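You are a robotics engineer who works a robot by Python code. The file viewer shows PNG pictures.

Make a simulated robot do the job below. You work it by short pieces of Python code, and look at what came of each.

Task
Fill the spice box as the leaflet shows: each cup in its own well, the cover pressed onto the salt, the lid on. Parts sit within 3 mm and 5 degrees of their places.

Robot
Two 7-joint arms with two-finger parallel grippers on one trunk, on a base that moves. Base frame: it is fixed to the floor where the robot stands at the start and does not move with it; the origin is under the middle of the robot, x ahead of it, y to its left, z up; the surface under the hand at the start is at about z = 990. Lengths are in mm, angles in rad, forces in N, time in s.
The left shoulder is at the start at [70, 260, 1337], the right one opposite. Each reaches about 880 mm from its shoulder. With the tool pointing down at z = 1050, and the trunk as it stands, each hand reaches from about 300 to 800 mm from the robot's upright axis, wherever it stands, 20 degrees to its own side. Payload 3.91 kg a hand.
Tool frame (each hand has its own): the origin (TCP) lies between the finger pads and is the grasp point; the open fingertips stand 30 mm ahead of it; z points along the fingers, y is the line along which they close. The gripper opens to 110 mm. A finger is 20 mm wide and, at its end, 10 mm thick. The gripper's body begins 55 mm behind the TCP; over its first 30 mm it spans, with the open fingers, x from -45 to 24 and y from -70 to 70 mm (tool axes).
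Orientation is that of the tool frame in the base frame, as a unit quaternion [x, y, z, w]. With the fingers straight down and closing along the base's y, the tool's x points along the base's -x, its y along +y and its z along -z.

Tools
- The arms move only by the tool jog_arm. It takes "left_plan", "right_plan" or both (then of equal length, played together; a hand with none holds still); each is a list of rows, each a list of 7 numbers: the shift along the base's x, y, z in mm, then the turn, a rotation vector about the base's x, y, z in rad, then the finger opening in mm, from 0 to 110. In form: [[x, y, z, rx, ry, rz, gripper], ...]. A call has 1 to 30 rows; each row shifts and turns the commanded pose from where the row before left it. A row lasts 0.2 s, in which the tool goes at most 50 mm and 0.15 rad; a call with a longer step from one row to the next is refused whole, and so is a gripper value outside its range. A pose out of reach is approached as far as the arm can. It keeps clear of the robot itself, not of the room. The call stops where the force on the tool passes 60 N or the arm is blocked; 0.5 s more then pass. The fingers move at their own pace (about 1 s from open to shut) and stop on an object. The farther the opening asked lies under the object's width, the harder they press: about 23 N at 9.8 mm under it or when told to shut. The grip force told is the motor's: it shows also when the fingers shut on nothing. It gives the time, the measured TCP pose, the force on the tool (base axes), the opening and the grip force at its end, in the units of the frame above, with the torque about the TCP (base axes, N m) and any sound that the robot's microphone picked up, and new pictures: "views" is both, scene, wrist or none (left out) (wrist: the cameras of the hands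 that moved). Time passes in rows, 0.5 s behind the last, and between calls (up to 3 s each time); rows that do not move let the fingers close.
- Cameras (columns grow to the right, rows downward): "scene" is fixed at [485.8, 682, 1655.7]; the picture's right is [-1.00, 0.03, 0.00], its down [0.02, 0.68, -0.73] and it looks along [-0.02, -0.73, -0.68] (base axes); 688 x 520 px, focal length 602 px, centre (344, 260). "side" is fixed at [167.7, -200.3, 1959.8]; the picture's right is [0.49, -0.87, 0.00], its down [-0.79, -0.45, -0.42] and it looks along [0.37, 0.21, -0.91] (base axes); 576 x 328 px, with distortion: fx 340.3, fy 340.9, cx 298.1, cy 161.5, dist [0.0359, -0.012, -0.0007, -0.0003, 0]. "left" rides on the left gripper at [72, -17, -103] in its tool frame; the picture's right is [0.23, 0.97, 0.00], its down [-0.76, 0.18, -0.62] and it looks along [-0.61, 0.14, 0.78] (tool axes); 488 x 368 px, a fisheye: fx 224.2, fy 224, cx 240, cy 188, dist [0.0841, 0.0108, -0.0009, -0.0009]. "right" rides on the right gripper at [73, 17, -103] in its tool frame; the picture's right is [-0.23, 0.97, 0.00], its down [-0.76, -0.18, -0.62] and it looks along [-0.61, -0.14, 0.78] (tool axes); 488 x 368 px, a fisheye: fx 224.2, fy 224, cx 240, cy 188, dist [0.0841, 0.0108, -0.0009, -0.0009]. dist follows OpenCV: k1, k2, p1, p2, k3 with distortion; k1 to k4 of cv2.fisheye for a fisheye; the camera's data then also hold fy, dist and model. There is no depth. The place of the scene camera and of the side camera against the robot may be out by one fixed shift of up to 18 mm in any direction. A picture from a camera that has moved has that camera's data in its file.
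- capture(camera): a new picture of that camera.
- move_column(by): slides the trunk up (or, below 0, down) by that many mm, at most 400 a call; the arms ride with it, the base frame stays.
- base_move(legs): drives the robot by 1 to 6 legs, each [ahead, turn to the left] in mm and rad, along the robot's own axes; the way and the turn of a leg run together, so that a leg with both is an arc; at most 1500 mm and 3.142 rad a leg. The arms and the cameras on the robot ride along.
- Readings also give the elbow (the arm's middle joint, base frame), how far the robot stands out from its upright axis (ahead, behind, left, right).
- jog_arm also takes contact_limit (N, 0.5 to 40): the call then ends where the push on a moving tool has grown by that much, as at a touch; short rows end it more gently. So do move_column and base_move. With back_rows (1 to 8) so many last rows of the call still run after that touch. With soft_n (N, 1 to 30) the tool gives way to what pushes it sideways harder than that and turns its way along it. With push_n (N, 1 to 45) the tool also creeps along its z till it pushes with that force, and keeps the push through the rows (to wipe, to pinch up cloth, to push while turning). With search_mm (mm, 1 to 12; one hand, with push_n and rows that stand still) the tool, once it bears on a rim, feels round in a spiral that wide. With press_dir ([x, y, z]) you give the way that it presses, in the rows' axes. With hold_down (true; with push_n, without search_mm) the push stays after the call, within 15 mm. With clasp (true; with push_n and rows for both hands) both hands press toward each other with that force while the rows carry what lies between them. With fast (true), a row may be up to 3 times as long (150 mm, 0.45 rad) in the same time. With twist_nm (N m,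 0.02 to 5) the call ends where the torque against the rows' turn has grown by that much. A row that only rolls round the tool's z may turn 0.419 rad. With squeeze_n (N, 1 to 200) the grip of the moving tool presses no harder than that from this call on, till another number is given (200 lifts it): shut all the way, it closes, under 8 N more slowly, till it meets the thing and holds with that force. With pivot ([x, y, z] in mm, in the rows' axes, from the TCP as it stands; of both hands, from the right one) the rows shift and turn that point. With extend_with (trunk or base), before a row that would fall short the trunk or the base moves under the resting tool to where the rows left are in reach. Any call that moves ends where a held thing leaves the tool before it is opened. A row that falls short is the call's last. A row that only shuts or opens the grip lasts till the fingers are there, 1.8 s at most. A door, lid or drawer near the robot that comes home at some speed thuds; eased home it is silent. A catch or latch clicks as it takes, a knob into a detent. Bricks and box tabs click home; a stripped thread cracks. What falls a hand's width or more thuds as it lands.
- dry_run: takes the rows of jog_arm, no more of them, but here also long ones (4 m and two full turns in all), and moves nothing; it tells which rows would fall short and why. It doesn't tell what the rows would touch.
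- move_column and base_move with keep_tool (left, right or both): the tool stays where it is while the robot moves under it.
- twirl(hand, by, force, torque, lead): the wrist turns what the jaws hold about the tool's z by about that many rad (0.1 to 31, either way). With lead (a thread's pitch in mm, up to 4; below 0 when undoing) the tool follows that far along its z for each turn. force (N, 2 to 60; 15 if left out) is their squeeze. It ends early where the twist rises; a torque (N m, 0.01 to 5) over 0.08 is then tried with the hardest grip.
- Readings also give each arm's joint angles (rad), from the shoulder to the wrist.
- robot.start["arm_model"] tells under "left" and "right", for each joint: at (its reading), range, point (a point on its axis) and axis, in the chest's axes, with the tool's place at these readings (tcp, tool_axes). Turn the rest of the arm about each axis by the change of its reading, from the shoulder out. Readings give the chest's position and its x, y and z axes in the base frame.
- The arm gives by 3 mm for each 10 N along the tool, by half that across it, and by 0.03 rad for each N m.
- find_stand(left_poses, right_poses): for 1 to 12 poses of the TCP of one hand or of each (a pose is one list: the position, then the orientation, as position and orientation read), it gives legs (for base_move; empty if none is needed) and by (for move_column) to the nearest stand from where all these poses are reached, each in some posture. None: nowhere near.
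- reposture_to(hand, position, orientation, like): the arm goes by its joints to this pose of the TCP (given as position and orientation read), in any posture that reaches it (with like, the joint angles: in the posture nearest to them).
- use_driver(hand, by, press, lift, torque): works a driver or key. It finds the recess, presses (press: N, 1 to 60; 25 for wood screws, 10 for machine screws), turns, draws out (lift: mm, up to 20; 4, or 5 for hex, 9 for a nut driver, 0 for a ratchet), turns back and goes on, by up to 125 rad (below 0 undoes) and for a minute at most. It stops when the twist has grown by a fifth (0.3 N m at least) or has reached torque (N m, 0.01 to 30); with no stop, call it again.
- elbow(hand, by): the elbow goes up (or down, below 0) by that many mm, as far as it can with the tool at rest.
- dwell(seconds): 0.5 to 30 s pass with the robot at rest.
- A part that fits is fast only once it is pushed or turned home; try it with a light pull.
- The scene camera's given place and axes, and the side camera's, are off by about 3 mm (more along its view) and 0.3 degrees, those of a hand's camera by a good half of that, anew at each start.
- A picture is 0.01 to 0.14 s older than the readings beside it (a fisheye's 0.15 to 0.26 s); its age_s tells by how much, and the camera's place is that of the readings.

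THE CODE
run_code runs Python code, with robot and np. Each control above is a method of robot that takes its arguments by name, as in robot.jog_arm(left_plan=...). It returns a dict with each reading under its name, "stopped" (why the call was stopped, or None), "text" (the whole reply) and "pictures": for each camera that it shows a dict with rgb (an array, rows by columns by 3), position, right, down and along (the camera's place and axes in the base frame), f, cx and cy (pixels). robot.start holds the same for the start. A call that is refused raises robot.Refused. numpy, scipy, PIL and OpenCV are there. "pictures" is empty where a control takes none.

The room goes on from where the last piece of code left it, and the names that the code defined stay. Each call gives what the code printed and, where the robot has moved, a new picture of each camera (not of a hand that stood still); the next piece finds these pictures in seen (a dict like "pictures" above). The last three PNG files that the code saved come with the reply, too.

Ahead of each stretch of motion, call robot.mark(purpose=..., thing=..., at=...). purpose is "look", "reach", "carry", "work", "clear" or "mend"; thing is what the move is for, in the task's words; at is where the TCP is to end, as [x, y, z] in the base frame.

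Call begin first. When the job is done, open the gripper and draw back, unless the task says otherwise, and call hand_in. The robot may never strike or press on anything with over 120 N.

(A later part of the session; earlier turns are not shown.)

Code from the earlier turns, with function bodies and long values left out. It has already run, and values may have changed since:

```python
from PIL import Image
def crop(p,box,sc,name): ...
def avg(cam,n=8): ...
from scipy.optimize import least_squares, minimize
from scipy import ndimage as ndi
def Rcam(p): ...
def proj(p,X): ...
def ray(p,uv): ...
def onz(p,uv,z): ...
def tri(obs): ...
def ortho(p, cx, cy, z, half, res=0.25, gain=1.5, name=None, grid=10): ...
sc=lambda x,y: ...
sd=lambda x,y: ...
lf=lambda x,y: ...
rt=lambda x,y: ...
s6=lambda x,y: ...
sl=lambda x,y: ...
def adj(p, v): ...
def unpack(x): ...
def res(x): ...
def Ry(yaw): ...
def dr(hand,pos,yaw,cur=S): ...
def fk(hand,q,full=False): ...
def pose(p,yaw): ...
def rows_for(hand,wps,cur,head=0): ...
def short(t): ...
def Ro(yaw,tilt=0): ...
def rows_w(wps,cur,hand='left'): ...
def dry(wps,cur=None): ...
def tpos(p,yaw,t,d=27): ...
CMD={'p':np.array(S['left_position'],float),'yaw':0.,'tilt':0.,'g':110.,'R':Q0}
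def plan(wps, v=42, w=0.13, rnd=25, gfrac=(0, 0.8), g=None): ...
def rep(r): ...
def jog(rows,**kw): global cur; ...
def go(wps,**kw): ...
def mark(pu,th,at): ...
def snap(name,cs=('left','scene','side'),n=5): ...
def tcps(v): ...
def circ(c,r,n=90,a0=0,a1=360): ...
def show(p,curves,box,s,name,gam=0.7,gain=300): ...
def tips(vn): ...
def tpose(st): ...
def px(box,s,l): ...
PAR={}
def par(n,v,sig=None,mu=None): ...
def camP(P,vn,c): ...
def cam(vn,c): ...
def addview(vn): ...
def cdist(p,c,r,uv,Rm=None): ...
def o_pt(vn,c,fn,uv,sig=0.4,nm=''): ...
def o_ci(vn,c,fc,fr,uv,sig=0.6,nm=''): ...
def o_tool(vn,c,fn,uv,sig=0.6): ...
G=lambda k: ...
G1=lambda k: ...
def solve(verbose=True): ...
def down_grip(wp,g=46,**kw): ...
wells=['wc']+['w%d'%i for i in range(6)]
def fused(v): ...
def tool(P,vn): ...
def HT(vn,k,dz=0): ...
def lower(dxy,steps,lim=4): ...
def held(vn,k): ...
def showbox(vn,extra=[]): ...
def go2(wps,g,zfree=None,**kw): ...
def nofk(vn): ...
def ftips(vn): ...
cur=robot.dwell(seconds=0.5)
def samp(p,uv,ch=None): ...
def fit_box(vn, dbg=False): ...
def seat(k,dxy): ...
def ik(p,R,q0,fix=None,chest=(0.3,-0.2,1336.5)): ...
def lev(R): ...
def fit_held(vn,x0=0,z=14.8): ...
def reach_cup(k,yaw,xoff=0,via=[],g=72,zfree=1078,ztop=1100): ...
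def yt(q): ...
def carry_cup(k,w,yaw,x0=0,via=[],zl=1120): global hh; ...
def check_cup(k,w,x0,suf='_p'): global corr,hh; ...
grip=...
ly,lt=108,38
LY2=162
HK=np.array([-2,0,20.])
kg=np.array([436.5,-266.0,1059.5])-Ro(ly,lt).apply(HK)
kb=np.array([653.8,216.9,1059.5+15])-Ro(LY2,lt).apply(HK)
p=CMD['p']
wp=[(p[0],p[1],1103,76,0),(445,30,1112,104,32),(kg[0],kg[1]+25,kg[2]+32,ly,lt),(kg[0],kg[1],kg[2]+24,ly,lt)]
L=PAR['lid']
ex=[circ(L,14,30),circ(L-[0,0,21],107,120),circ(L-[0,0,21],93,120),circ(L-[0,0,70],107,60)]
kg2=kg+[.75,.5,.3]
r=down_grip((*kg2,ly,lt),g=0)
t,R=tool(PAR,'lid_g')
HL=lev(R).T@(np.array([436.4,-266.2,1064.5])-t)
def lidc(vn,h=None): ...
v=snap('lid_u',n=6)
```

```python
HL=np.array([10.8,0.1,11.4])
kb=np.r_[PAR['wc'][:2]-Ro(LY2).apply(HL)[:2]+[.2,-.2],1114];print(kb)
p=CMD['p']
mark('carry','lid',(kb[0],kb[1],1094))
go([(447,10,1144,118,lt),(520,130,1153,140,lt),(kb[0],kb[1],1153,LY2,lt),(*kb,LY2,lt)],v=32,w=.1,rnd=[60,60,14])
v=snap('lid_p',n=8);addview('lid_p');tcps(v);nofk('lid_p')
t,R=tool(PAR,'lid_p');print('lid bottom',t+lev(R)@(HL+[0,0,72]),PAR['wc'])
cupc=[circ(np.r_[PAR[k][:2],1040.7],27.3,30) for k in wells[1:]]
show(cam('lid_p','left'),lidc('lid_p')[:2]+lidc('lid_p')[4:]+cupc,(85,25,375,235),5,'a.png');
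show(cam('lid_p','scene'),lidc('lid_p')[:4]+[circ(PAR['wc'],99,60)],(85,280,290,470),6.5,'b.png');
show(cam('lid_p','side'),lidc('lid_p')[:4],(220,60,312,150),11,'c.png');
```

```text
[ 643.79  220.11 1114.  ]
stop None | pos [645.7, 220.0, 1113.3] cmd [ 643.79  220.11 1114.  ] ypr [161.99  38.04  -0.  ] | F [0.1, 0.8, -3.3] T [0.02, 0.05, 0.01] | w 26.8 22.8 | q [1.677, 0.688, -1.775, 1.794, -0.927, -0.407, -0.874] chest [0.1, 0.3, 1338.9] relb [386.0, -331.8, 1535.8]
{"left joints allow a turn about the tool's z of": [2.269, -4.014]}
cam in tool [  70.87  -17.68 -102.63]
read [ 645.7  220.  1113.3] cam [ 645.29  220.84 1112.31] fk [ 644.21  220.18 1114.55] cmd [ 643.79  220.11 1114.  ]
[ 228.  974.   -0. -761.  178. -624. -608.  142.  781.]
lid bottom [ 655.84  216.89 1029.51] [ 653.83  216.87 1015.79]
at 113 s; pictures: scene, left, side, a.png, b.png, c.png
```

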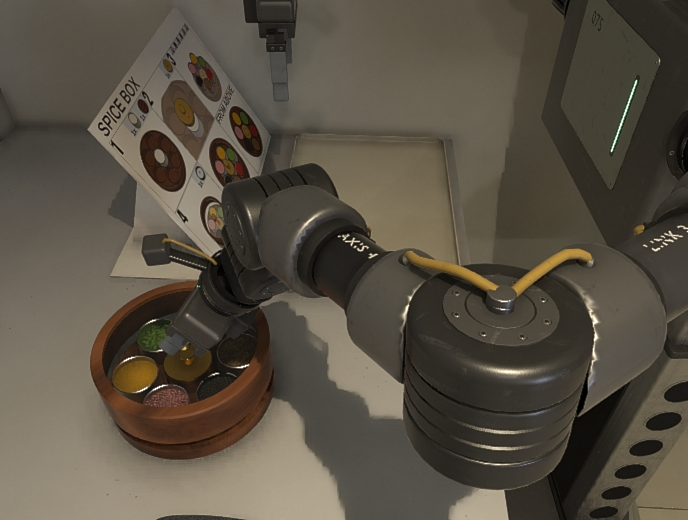

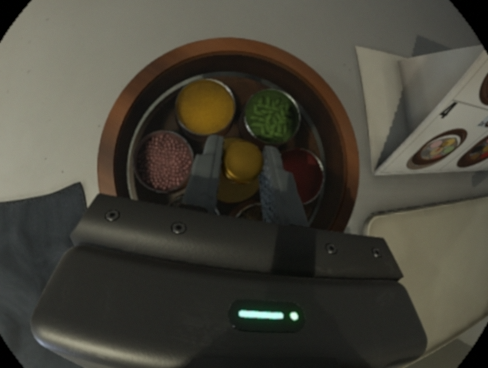

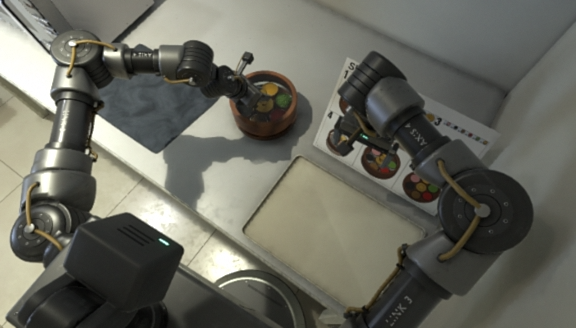

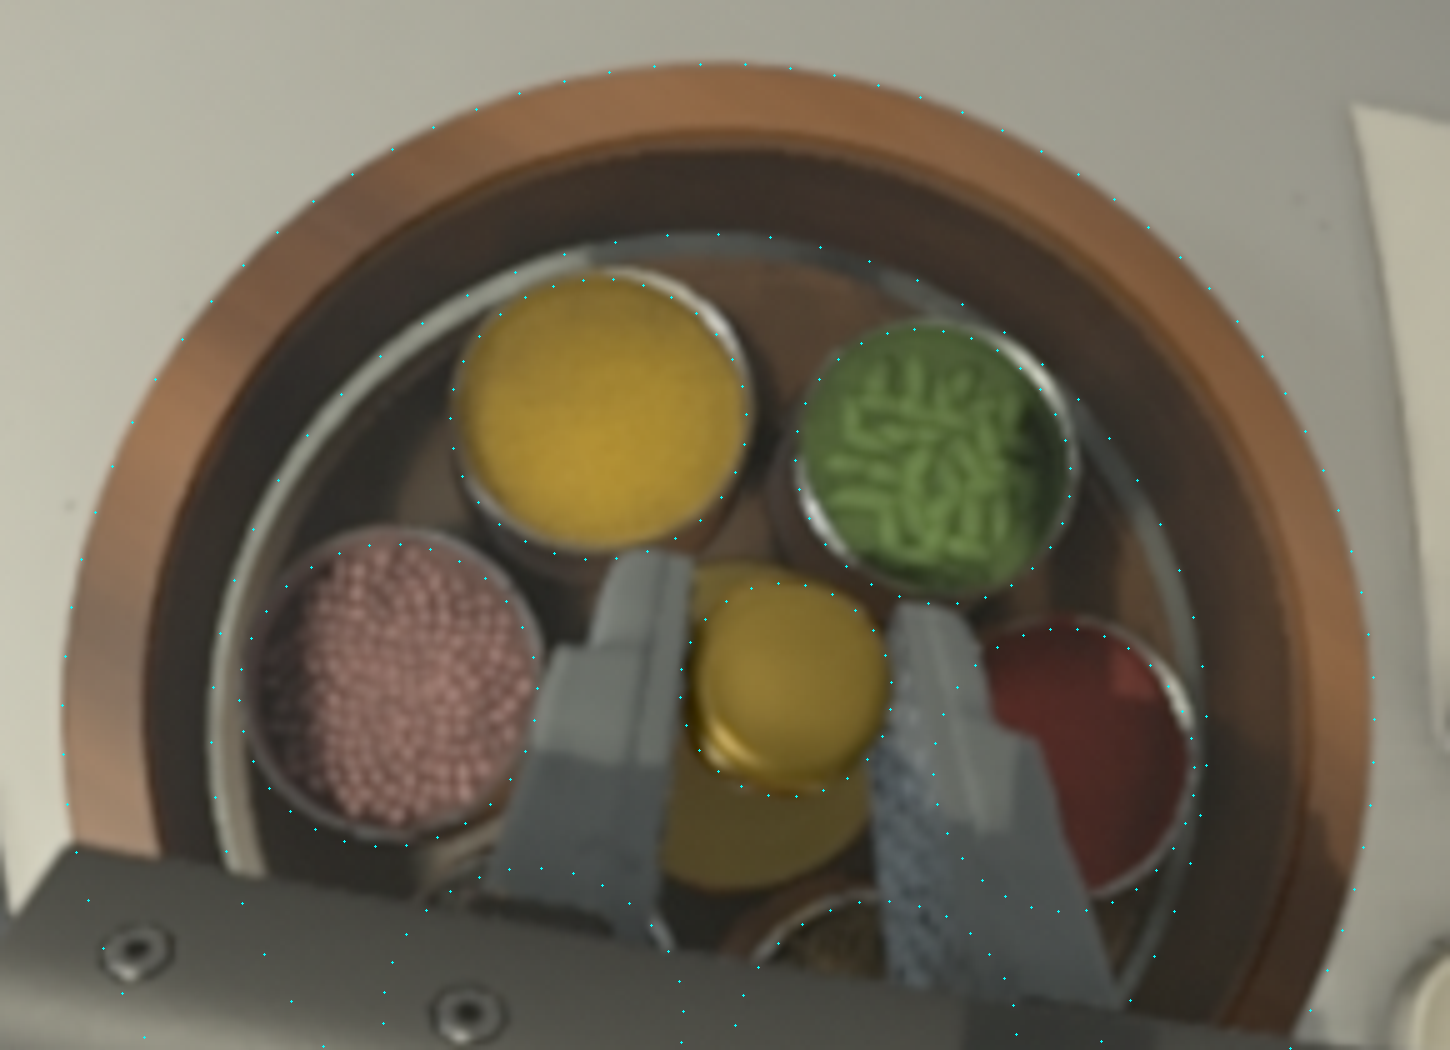

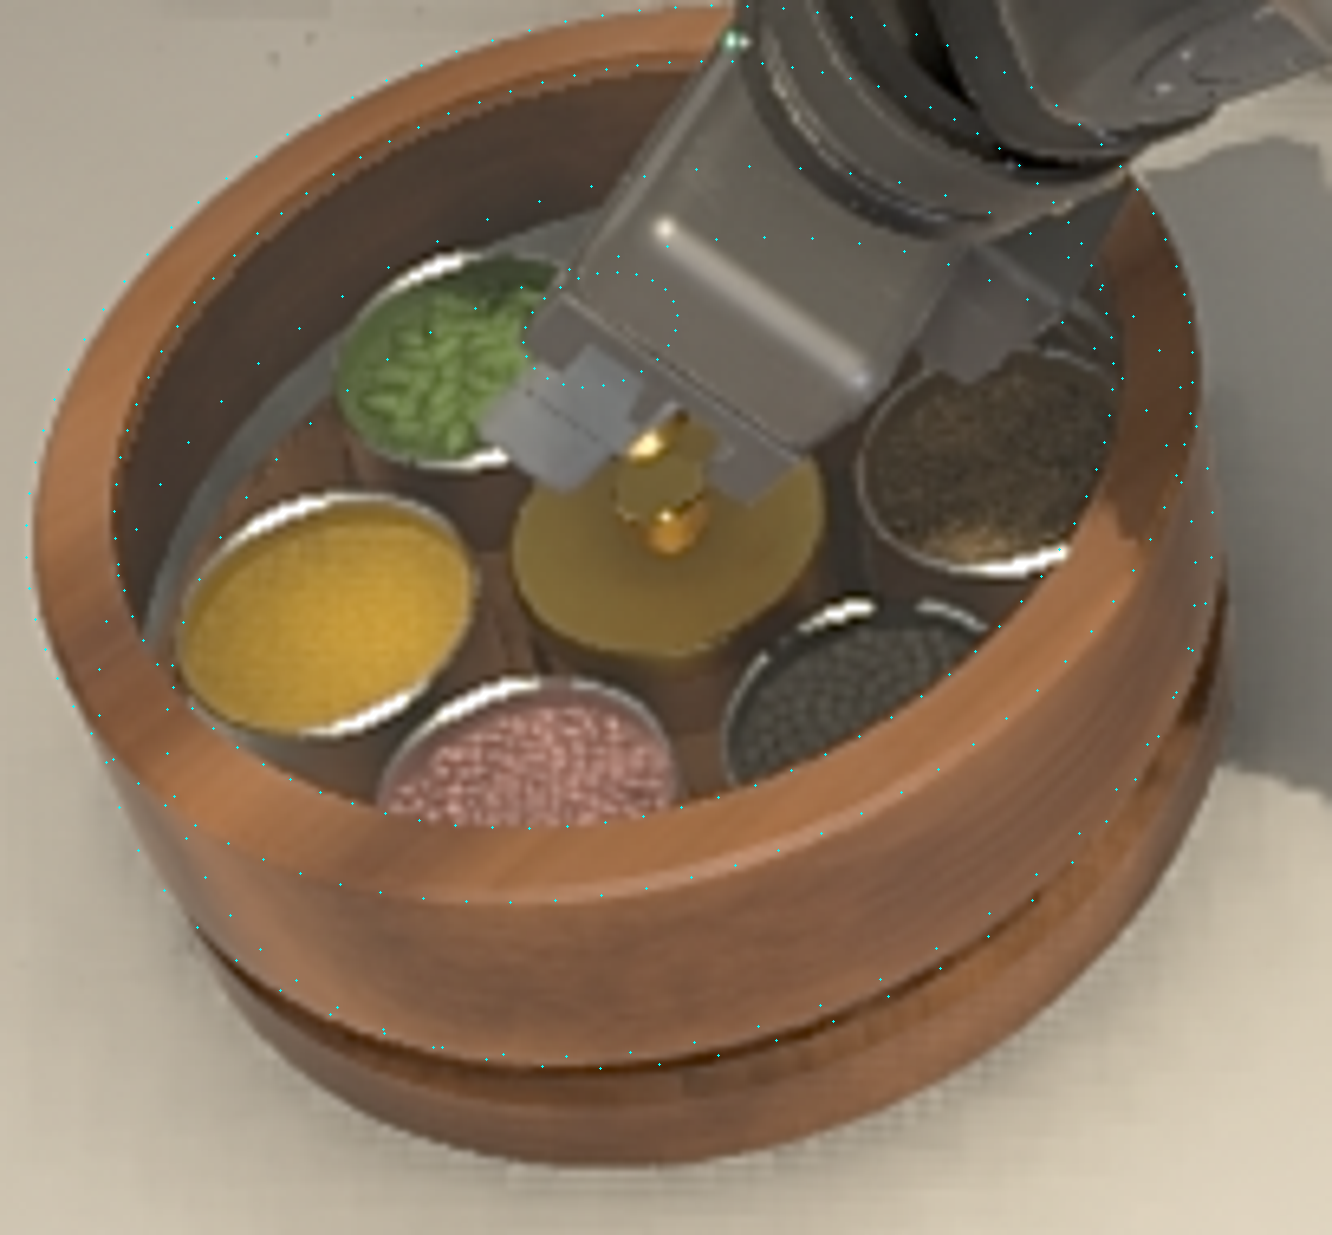

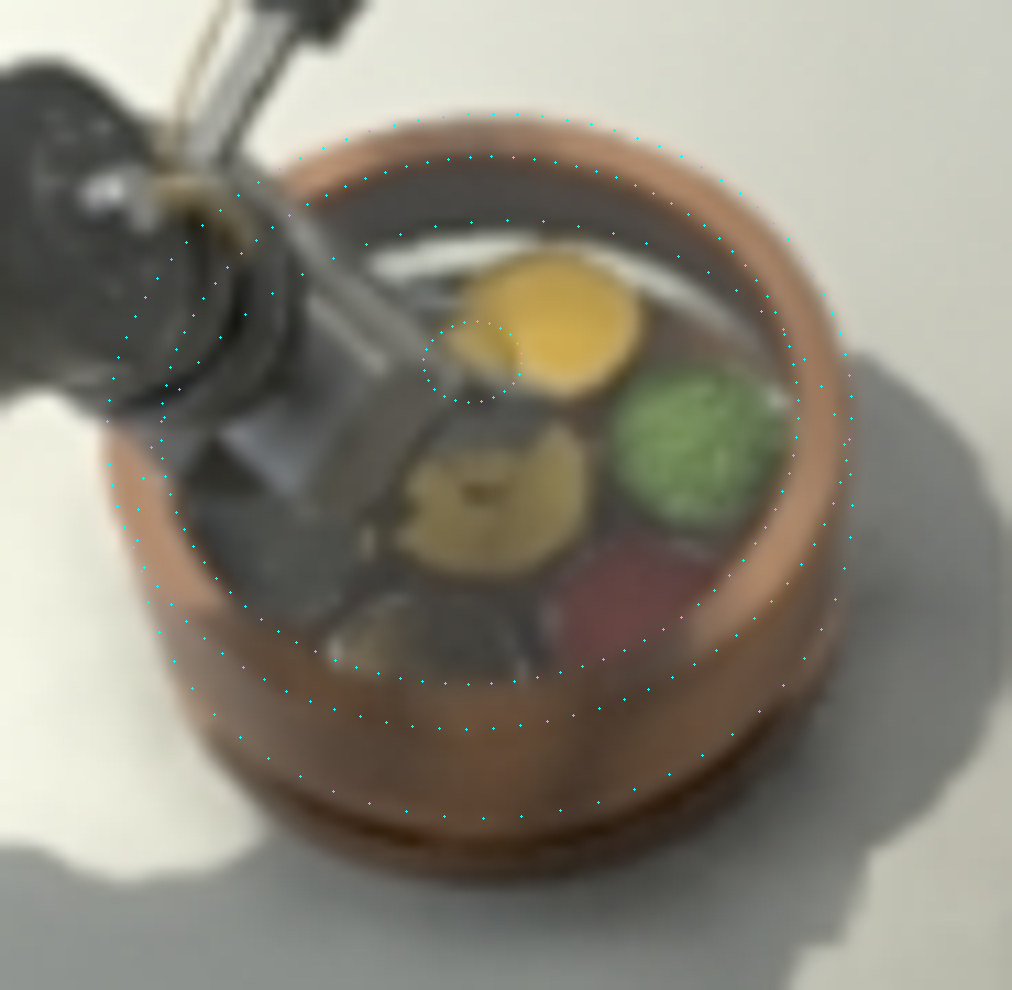

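```python
def edges(C,c0,r0,r1,sign,ok,thr=1.0):
    a=np.radians(np.arange(0,360,2));rr=np.arange(r0,r1,.2)
    X=np.array(c0)+rr[None,:,None]*np.stack([np.cos(a),np.sin(a),0*a],1)[:,None];uv=proj(C,X)
    pr=samp(C,uv,C['f32'][...,2]);pp=[]
    for i in range(len(a)):
        if not ok(uv[i]):continue
        gd=sign*ndi.gaussian_filter1d(pr[i],3,order=1)*5;j=np.argmax(gd)
        if gd[j]>thr and 2<j<len(rr)-3: pp.append(X[i,j,:2])
    pp=np.array(pp)
    o=least_squares(lambda x:np.linalg.norm(pp-x[:2],axis=1)-x[2],[*c0[:2],(r0+r1)/2],loss='cauchy',f_scale=.25)
    return o.x,len(pp),round(np.median(abs(o.fun)),2)
C=cam('lid_p','left');okl=lambda u:(u[:,1]<190+(u[:,0]-100)*.14).all()
print('lid',edges(C,[655.8,216.9,1029.5],97.5,104,-1,okl,3))
print('box',edges(C,[655,216.6,1010],102.5,109,1,okl,3))
ch=ndi.spline_filter(np.sqrt(C['f32'][...,2]+3))
def rimfit(C,c,ch):
    def s(c,r): uv=proj(C,circ(c,r,72));return ndi.map_coordinates(ch,[uv[:,1],uv[:,0]],order=3,prefilter=False)
    f=lambda x:-np.mean(np.tanh((2*s([*x,1040.7],27.3)-s([*x,1040.7],25.5)-s([*x,1040.7],29.1))/3))
    b=min((c+[dx,dy] for dx in np.arange(-2,2.1,.5) for dy in np.arange(-2,2.1,.5)),key=f)
    return minimize(f,b,method='Nelder-Mead',options=dict(initial_simplex=b+np.array([[0,0],[.3,0],[0,.3]]))).x-c
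for k in('w2','w3','w4'): print(k,rimfit(C,PAR[k][:2],ch))
```

```text
lid (array([656.47, 217.25, 100.12]), 105, np.float64(0.1))
box (array([655.89, 216.69, 105.16]), 100, np.float64(0.16))
w2 [ 2.35 -0.85]
w3 [ 2.19 -0.58]
w4 [ 1.73 -0.97]
at 113 s; pictures: none, as the robot has not moved
```

```python
xy=CMD['p'][:2]+[-.6,-.7]
r=lower(np.array([-.6,-.7]),[2,3,3,2.5,2,1.5,1.5,1.5,1.5,1.5,1.5,1.5,1.5,1.5,1.5,1.5],7)
v=snap('lid_s',n=8);addview('lid_s');tcps(v);nofk('lid_s')
t,R=tool(PAR,'lid_s');CMD['p']=np.r_[xy,t[2]];print('lid bottom',t+lev(R)@(HL+[0,0,72]))
show(cam('lid_s','left'),lidc('lid_s')[:2]+lidc('lid_s')[4:]+cupc,(85,25,375,235),4.5,'a.png');
show(cam('lid_s','scene'),lidc('lid_s')[1:2],(85,280,290,470),6.5,'b.png');
pr_=avg('right',6);Image.fromarray(np.hstack([show(cam('lid_s','side'),[],(220,60,312,150),8,None),show(pr_,[],(368,45,488,165),6,None)])).save('c.png')
```

```text
stop stopped in row 12 (left hand): the force on the tool changed by as much as was asked; the commanded pose now lies on the row's line, as far along as the tool got | pos [643.6, 218.9, 1095.8] cmd [ 643.19  219.41 1085.  ] ypr [162.06  38.22   0.24] | F [0.4, 0.3, -2.5] T [0.01, 0.03, 0.03] | w 26.8 23.3 | q [1.639, 0.691, -1.778, 1.794, -0.892, -0.438, -0.897] chest [0.0, 0.4, 1338.1] relb [389.7, -331.5, 1534.6]
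{"left joints allow a turn about the tool's z of": [2.269, -4.014], 'stopped in row 12 (left hand)': "the force on the tool changed by as much as was asked; the commanded pose now lies on the row's line, as far along as the tool got"}
cam in tool [  71.93  -18.29 -103.43]
read [ 643.6  218.9 1095.8] cam [ 643.7   220.22 1096.09] fk [ 642.52  219.1  1097.28] cmd [ 643.6  218.9 1095.8]
[ 228.  974.    1. -762.  180. -622. -606.  141.  783.]
lid bottom [ 654.1   215.62 1012.56]
at 116 s; pictures: scene, left, side, a.png, b.png, c.png
```

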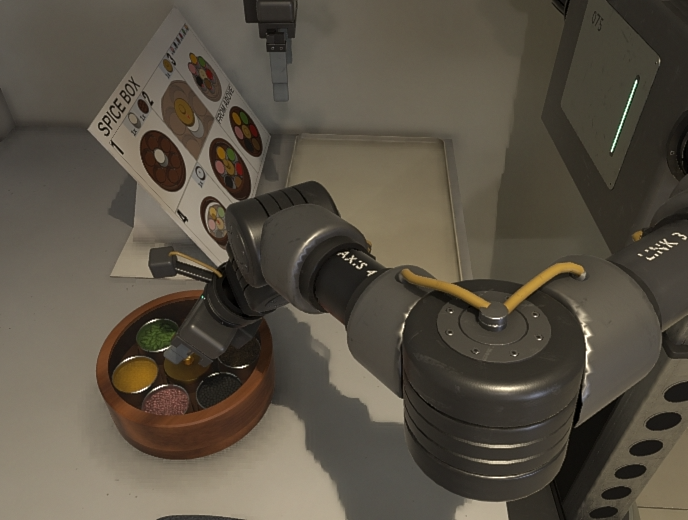

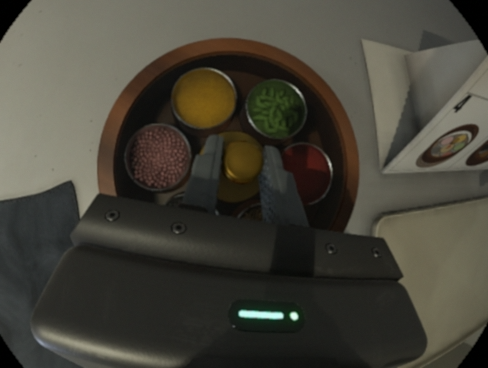

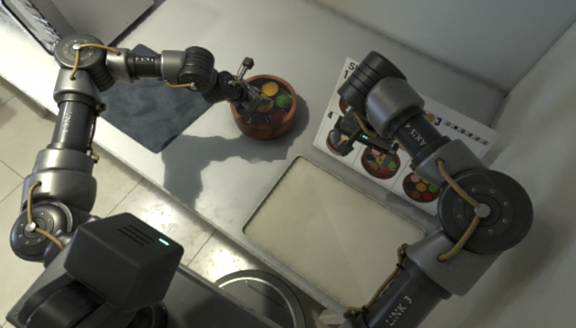

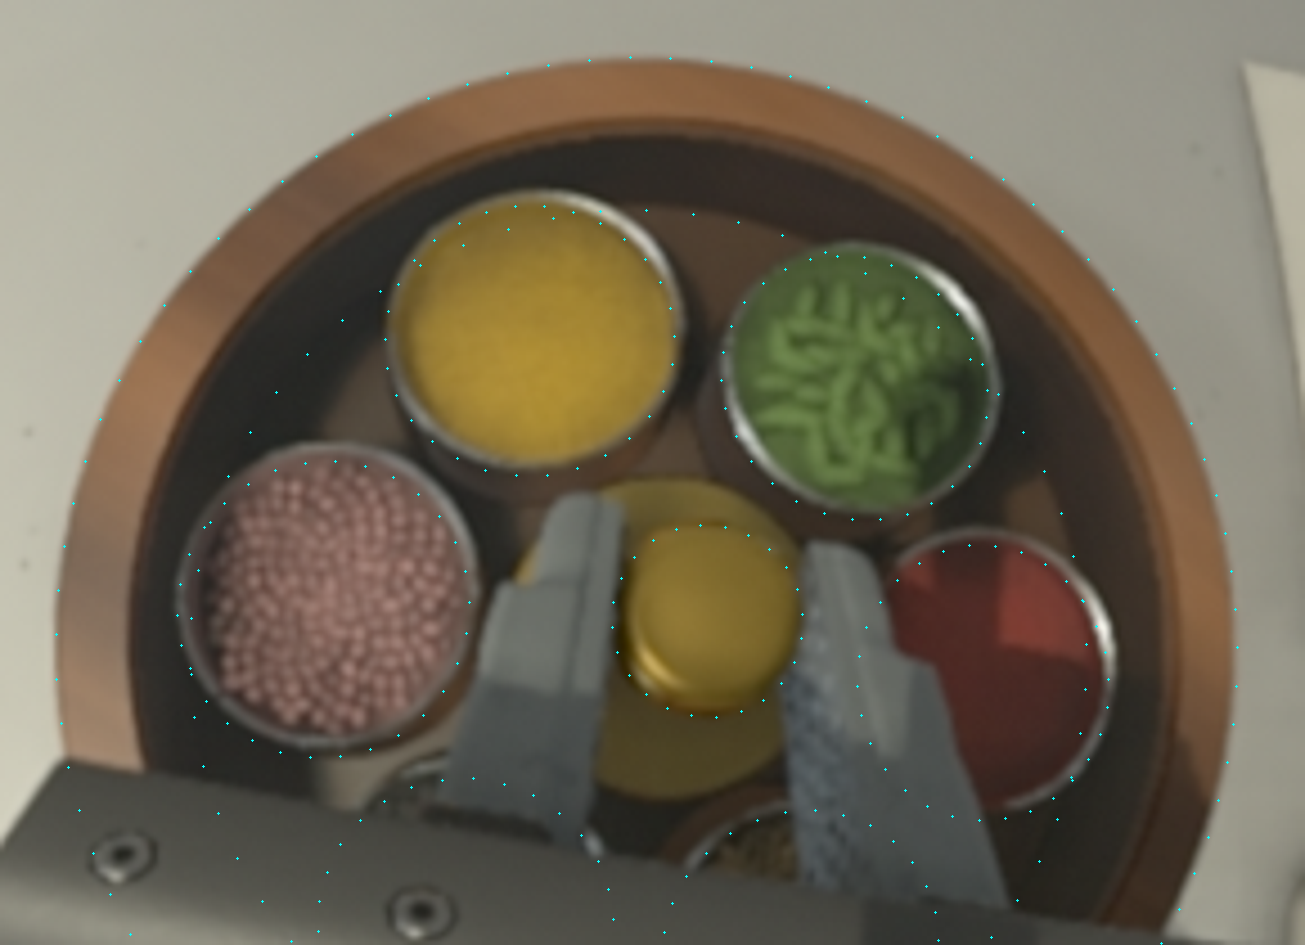

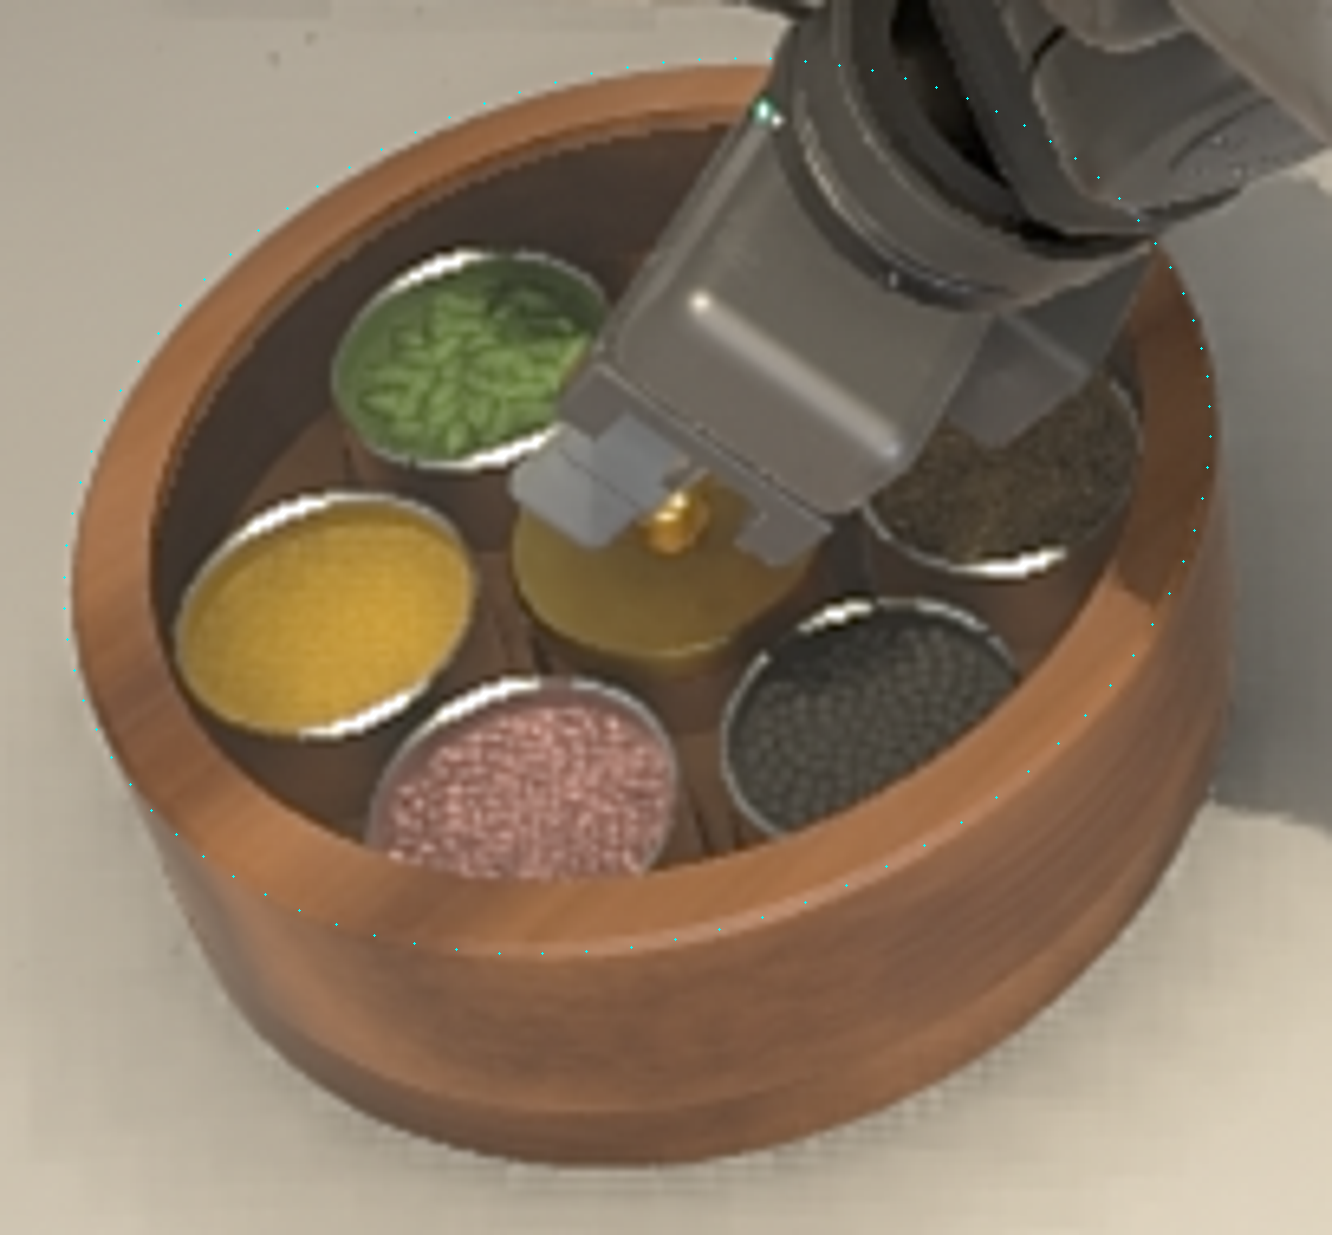

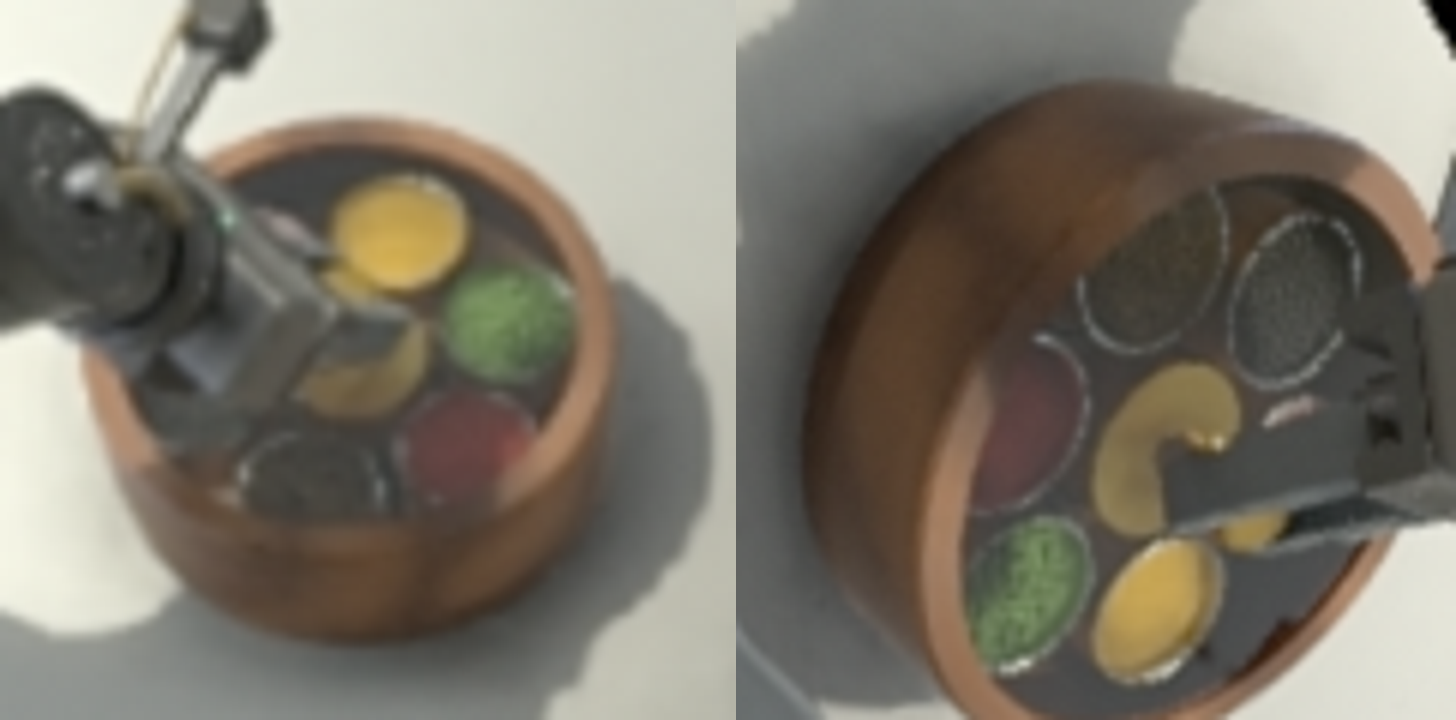

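```python
mark('work','lid',(643.3,219.4,1094))
r=jog([[0,0,0,0,0,0,0]]*8,push_n=20,press_dir=[0,0,-1])
v=snap('lid_q',n=4)
F=r['left_force'][2];d=max(0,(F-1)/1.85)
r=jog([[0,0,d/3,0,0,0,0]]*3+[[0,0,0,0,0,0,0]]*2)
v=snap('lid_r',n=6);addview('lid_r');tcps(v);nofk('lid_r')
Image.fromarray(np.hstack([show(cam(n_,'scene'),[],(85,280,290,470),3.8,None) for n_ in('lid_q','lid_r')])).save('b.png')
```

```text
stop None | pos [642.5, 220.6, 1096.4] cmd [ 643.19  219.41 1095.92] ypr [162.29  39.3    0.03] | F [0.5, 2.0, 16.4] T [-0.03, -0.19, 0.04] | w 26.8 22.5 | q [1.627, 0.696, -1.777, 1.798, -0.873, -0.459, -0.908] chest [-2.3, 0.2, 1338.3] relb [389.7, -331.5, 1534.6]
{'left_mean force': [2.4, 2.12, 13.79], 'right_mean force': [-0.12, 0.03, 0.08], "left joints allow a turn about the tool's z of": [2.269, -4.189]}
cam in tool [  72.12  -15.96 -101.35]
stop None | pos [642.8, 220.6, 1096.5] cmd [ 643.19  219.41 1104.24] ypr [162.1   38.57   0.08] | F [1.7, -0.5, 2.9] T [0.02, -0.08, 0.09] | w 26.8 23.3 | q [1.634, 0.693, -1.775, 1.796, -0.89, -0.447, -0.897] chest [-0.2, 1.3, 1338.8] relb [385.4, -333.3, 1535.4]
{'left_mean force': [1.43, -0.31, 2.26], 'right_mean force': [0.06, -0.09, -0.29], "left joints allow a turn about the tool's z of": [2.269, -4.014]}
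cam in tool [  72.03  -16.62 -102.08]
read [ 642.8  220.6 1096.5] cam [ 643.25  220.06 1095.8 ] fk [ 642.46  220.54 1097.17] cmd [ 643.19  219.41 1104.24]
[ 229.  973.    1. -761.  180. -624. -607.  142.  782.]
at 119 s; pictures: scene, side, b.png
```

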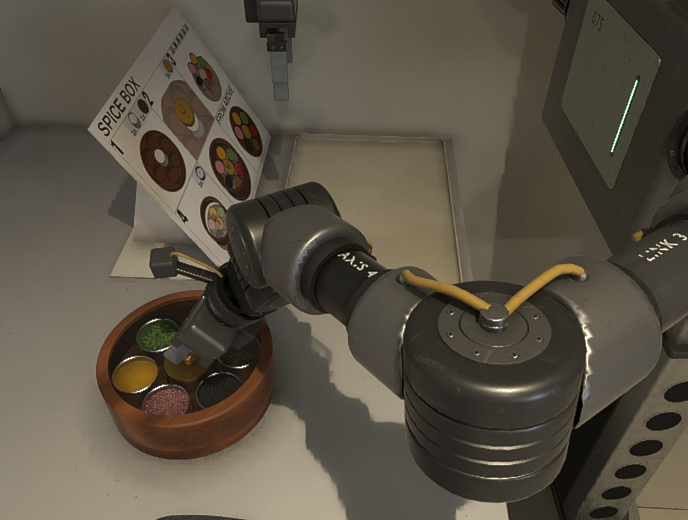

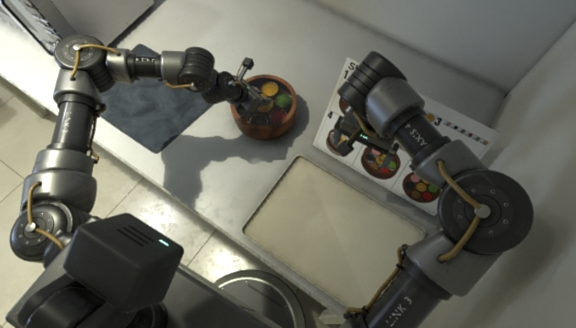

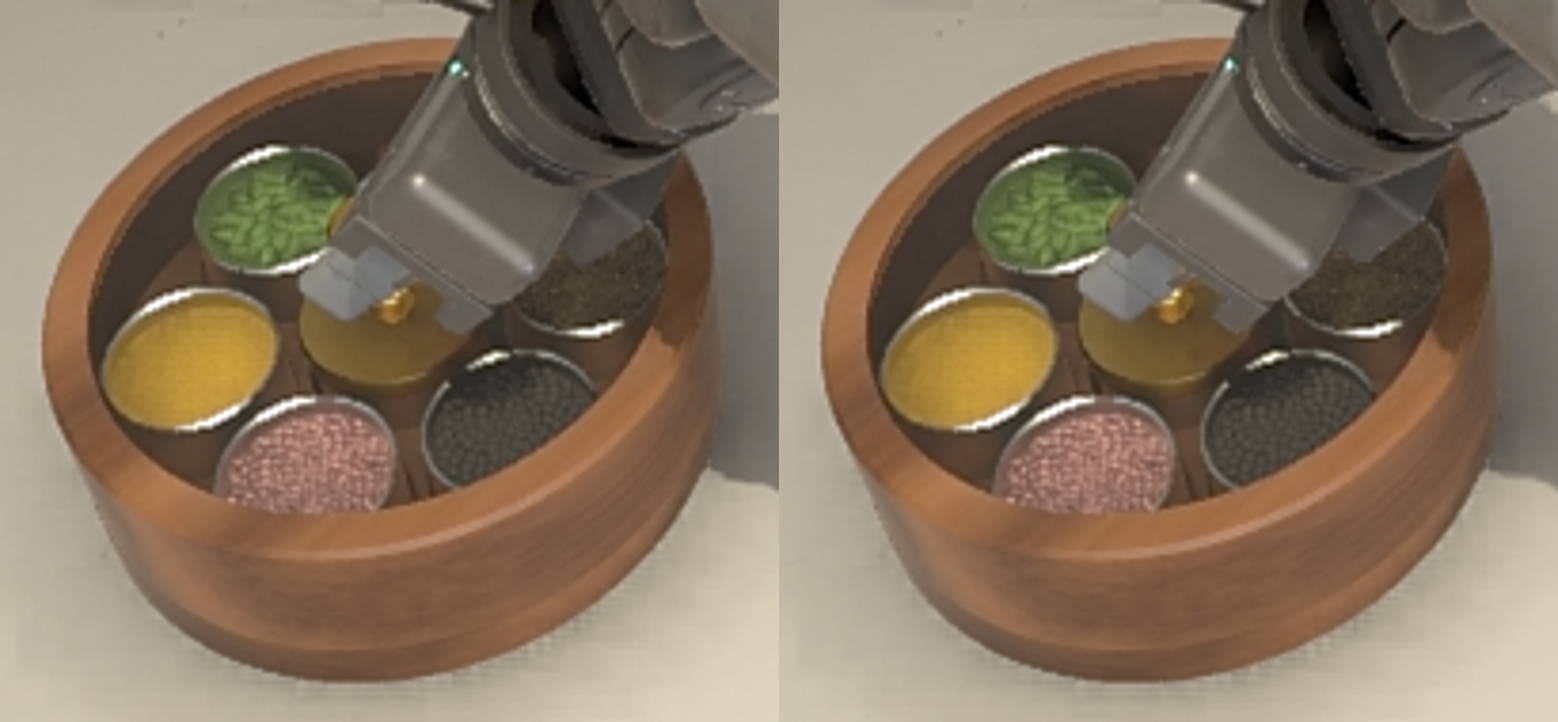

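```python
CMD['p']=np.array([643.2,219.4,1095.0])
mark('clear','lid',(520,240,1235))
grip(56)
go2([(630,223,1135,LY2,lt),(520,240,1235,LY2,lt)],100,zfree=1110,rnd=[20])
v=snap('end',('left','scene','side','right'),8);addview('end');nofk('end')
c0=np.r_[PAR['wc'][:2],0]
ex=[circ(c0+[0,0,1062],105.5,80),circ(c0+[0,0,1012],105.5,60),circ(c0+[0,0,1084.5],13.7,16)]+[circ(np.r_[PAR[k][:2],1040.7],27.3,24) for k in wells[1:]]
show(cam('end','scene'),ex,(85,280,290,470),6.5,'a.png');
Image.fromarray(np.hstack([show(cam('end','side'),ex[:3],(220,60,312,150),8,None),show(cam('end','right'),ex[:3],(368,45,488,165),6,None)])).save('b.png')
show(cam('end','left'),[],(100,0,380,200),5,'c.png');
```

```text
stop None | pos [643.3, 219.3, 1096.7] cmd [ 643.2  219.4 1095. ] ypr [162.22  38.41   0.02] | F [0.2, 0.3, 0.8] T [0.01, -0.01, 0.0] | w 56.0 0.1 | q [1.634, 0.691, -1.775, 1.792, -0.892, -0.445, -0.899] chest [0.0, 1.6, 1338.9] relb [385.4, -333.3, 1535.4]
{'left_mean force': [0.0, -0.09, -0.66], 'right_mean force': [-0.29, 0.49, -0.35], "left joints allow a turn about the tool's z of": [2.269, -4.014]}
stop None | pos [519.5, 239.7, 1233.6] cmd [ 520.  240. 1235.] ypr [162.3   38.18   0.21] | F [1.0, -0.5, -0.6] T [-0.03, 0.04, 0.01] | w 99.4 0.0 | q [2.03, 0.836, -1.724, 2.307, -1.239, -0.257, -0.408] chest [-0.7, 1.2, 1339.0] relb [385.4, -333.3, 1535.4]
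{"left joints allow a turn about the tool's z of": [2.443, -3.316]}
cam in tool [  71.67  -16.52 -103.49]
at 123 s; pictures: scene, left, side, a.png, b.png, c.png
```

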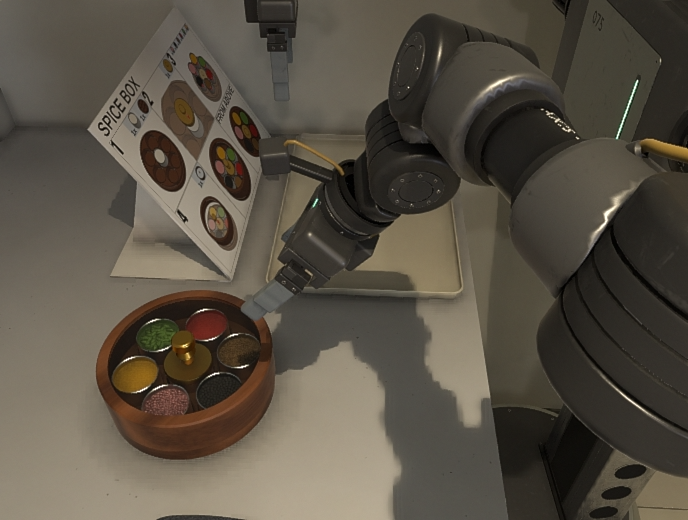

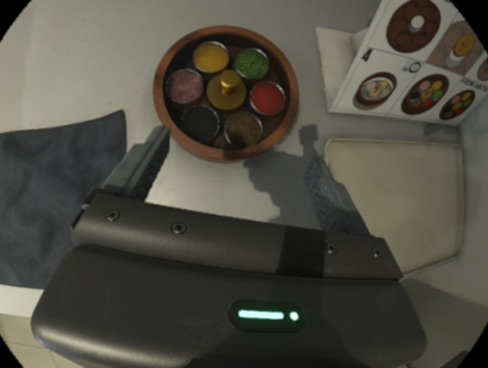

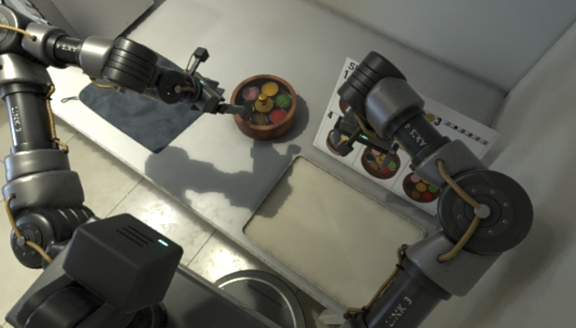

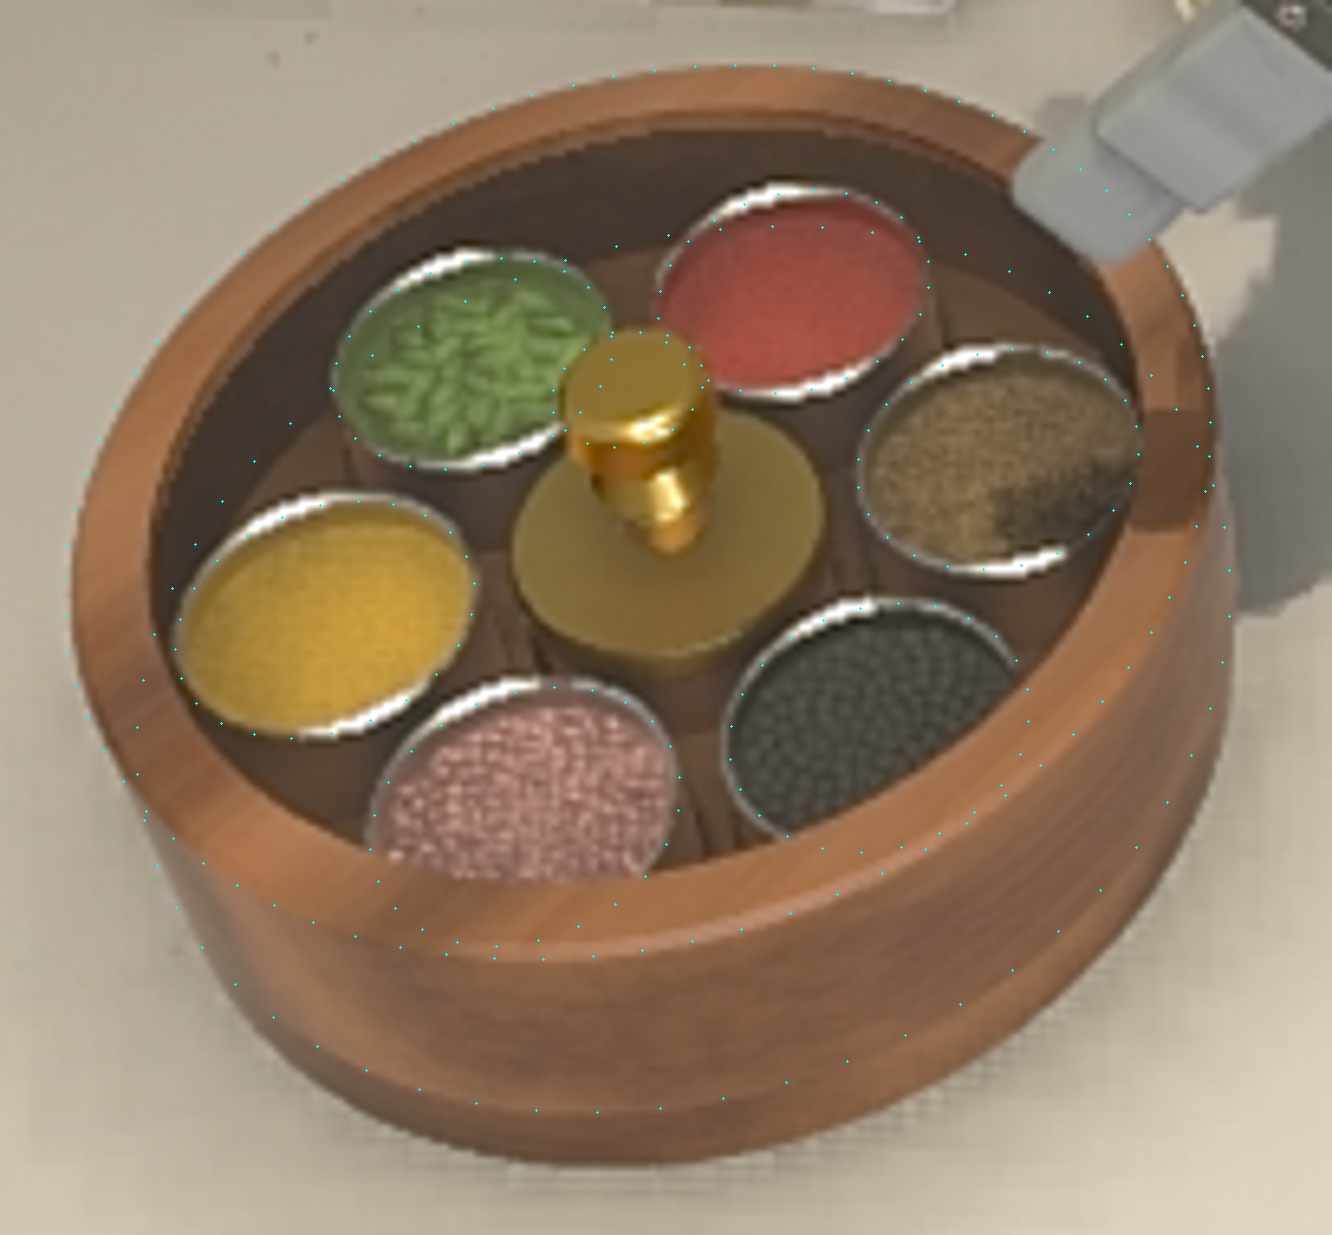

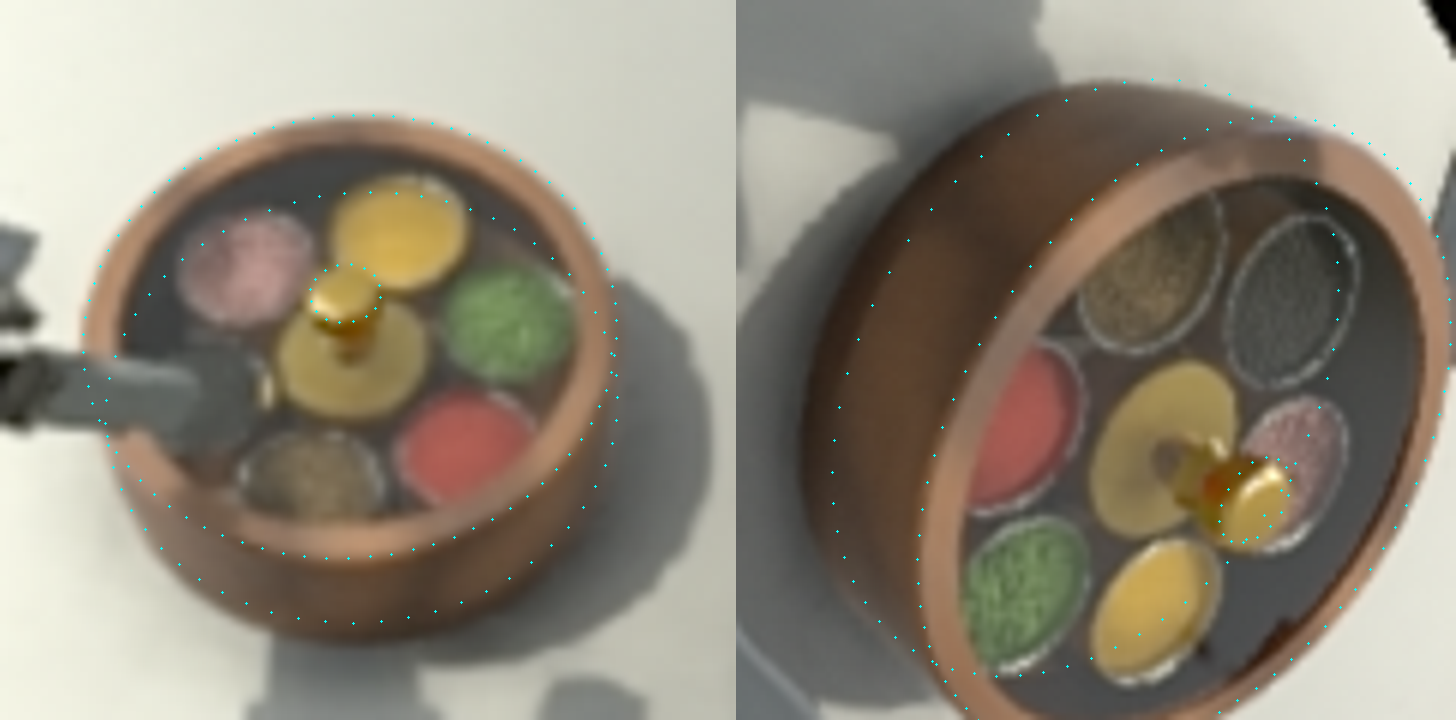

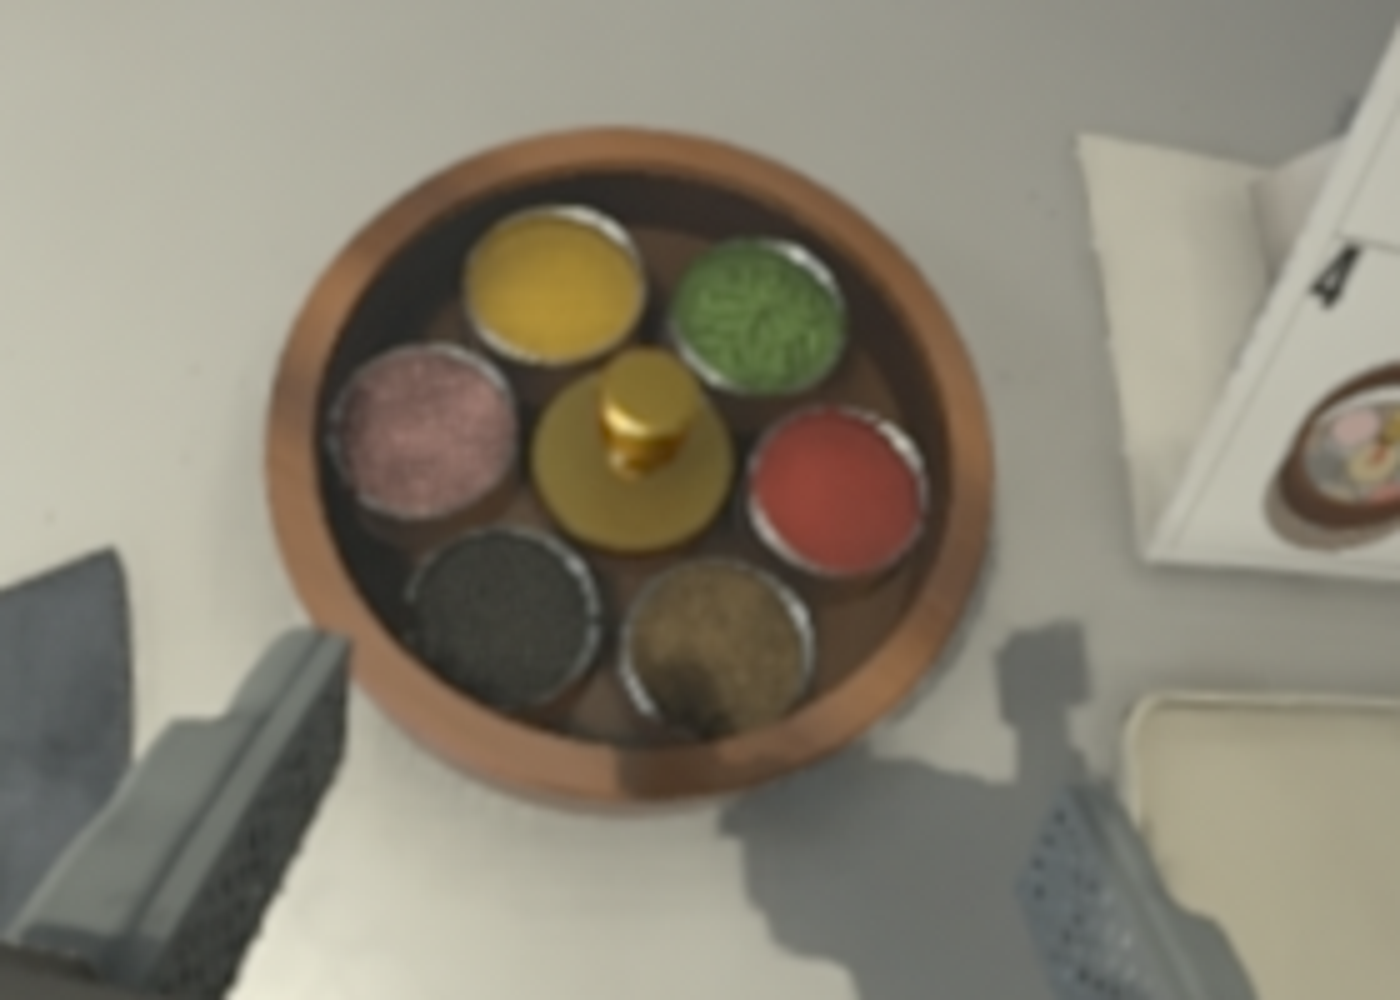

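Request:
hand_in()

```text
Handed in.
```

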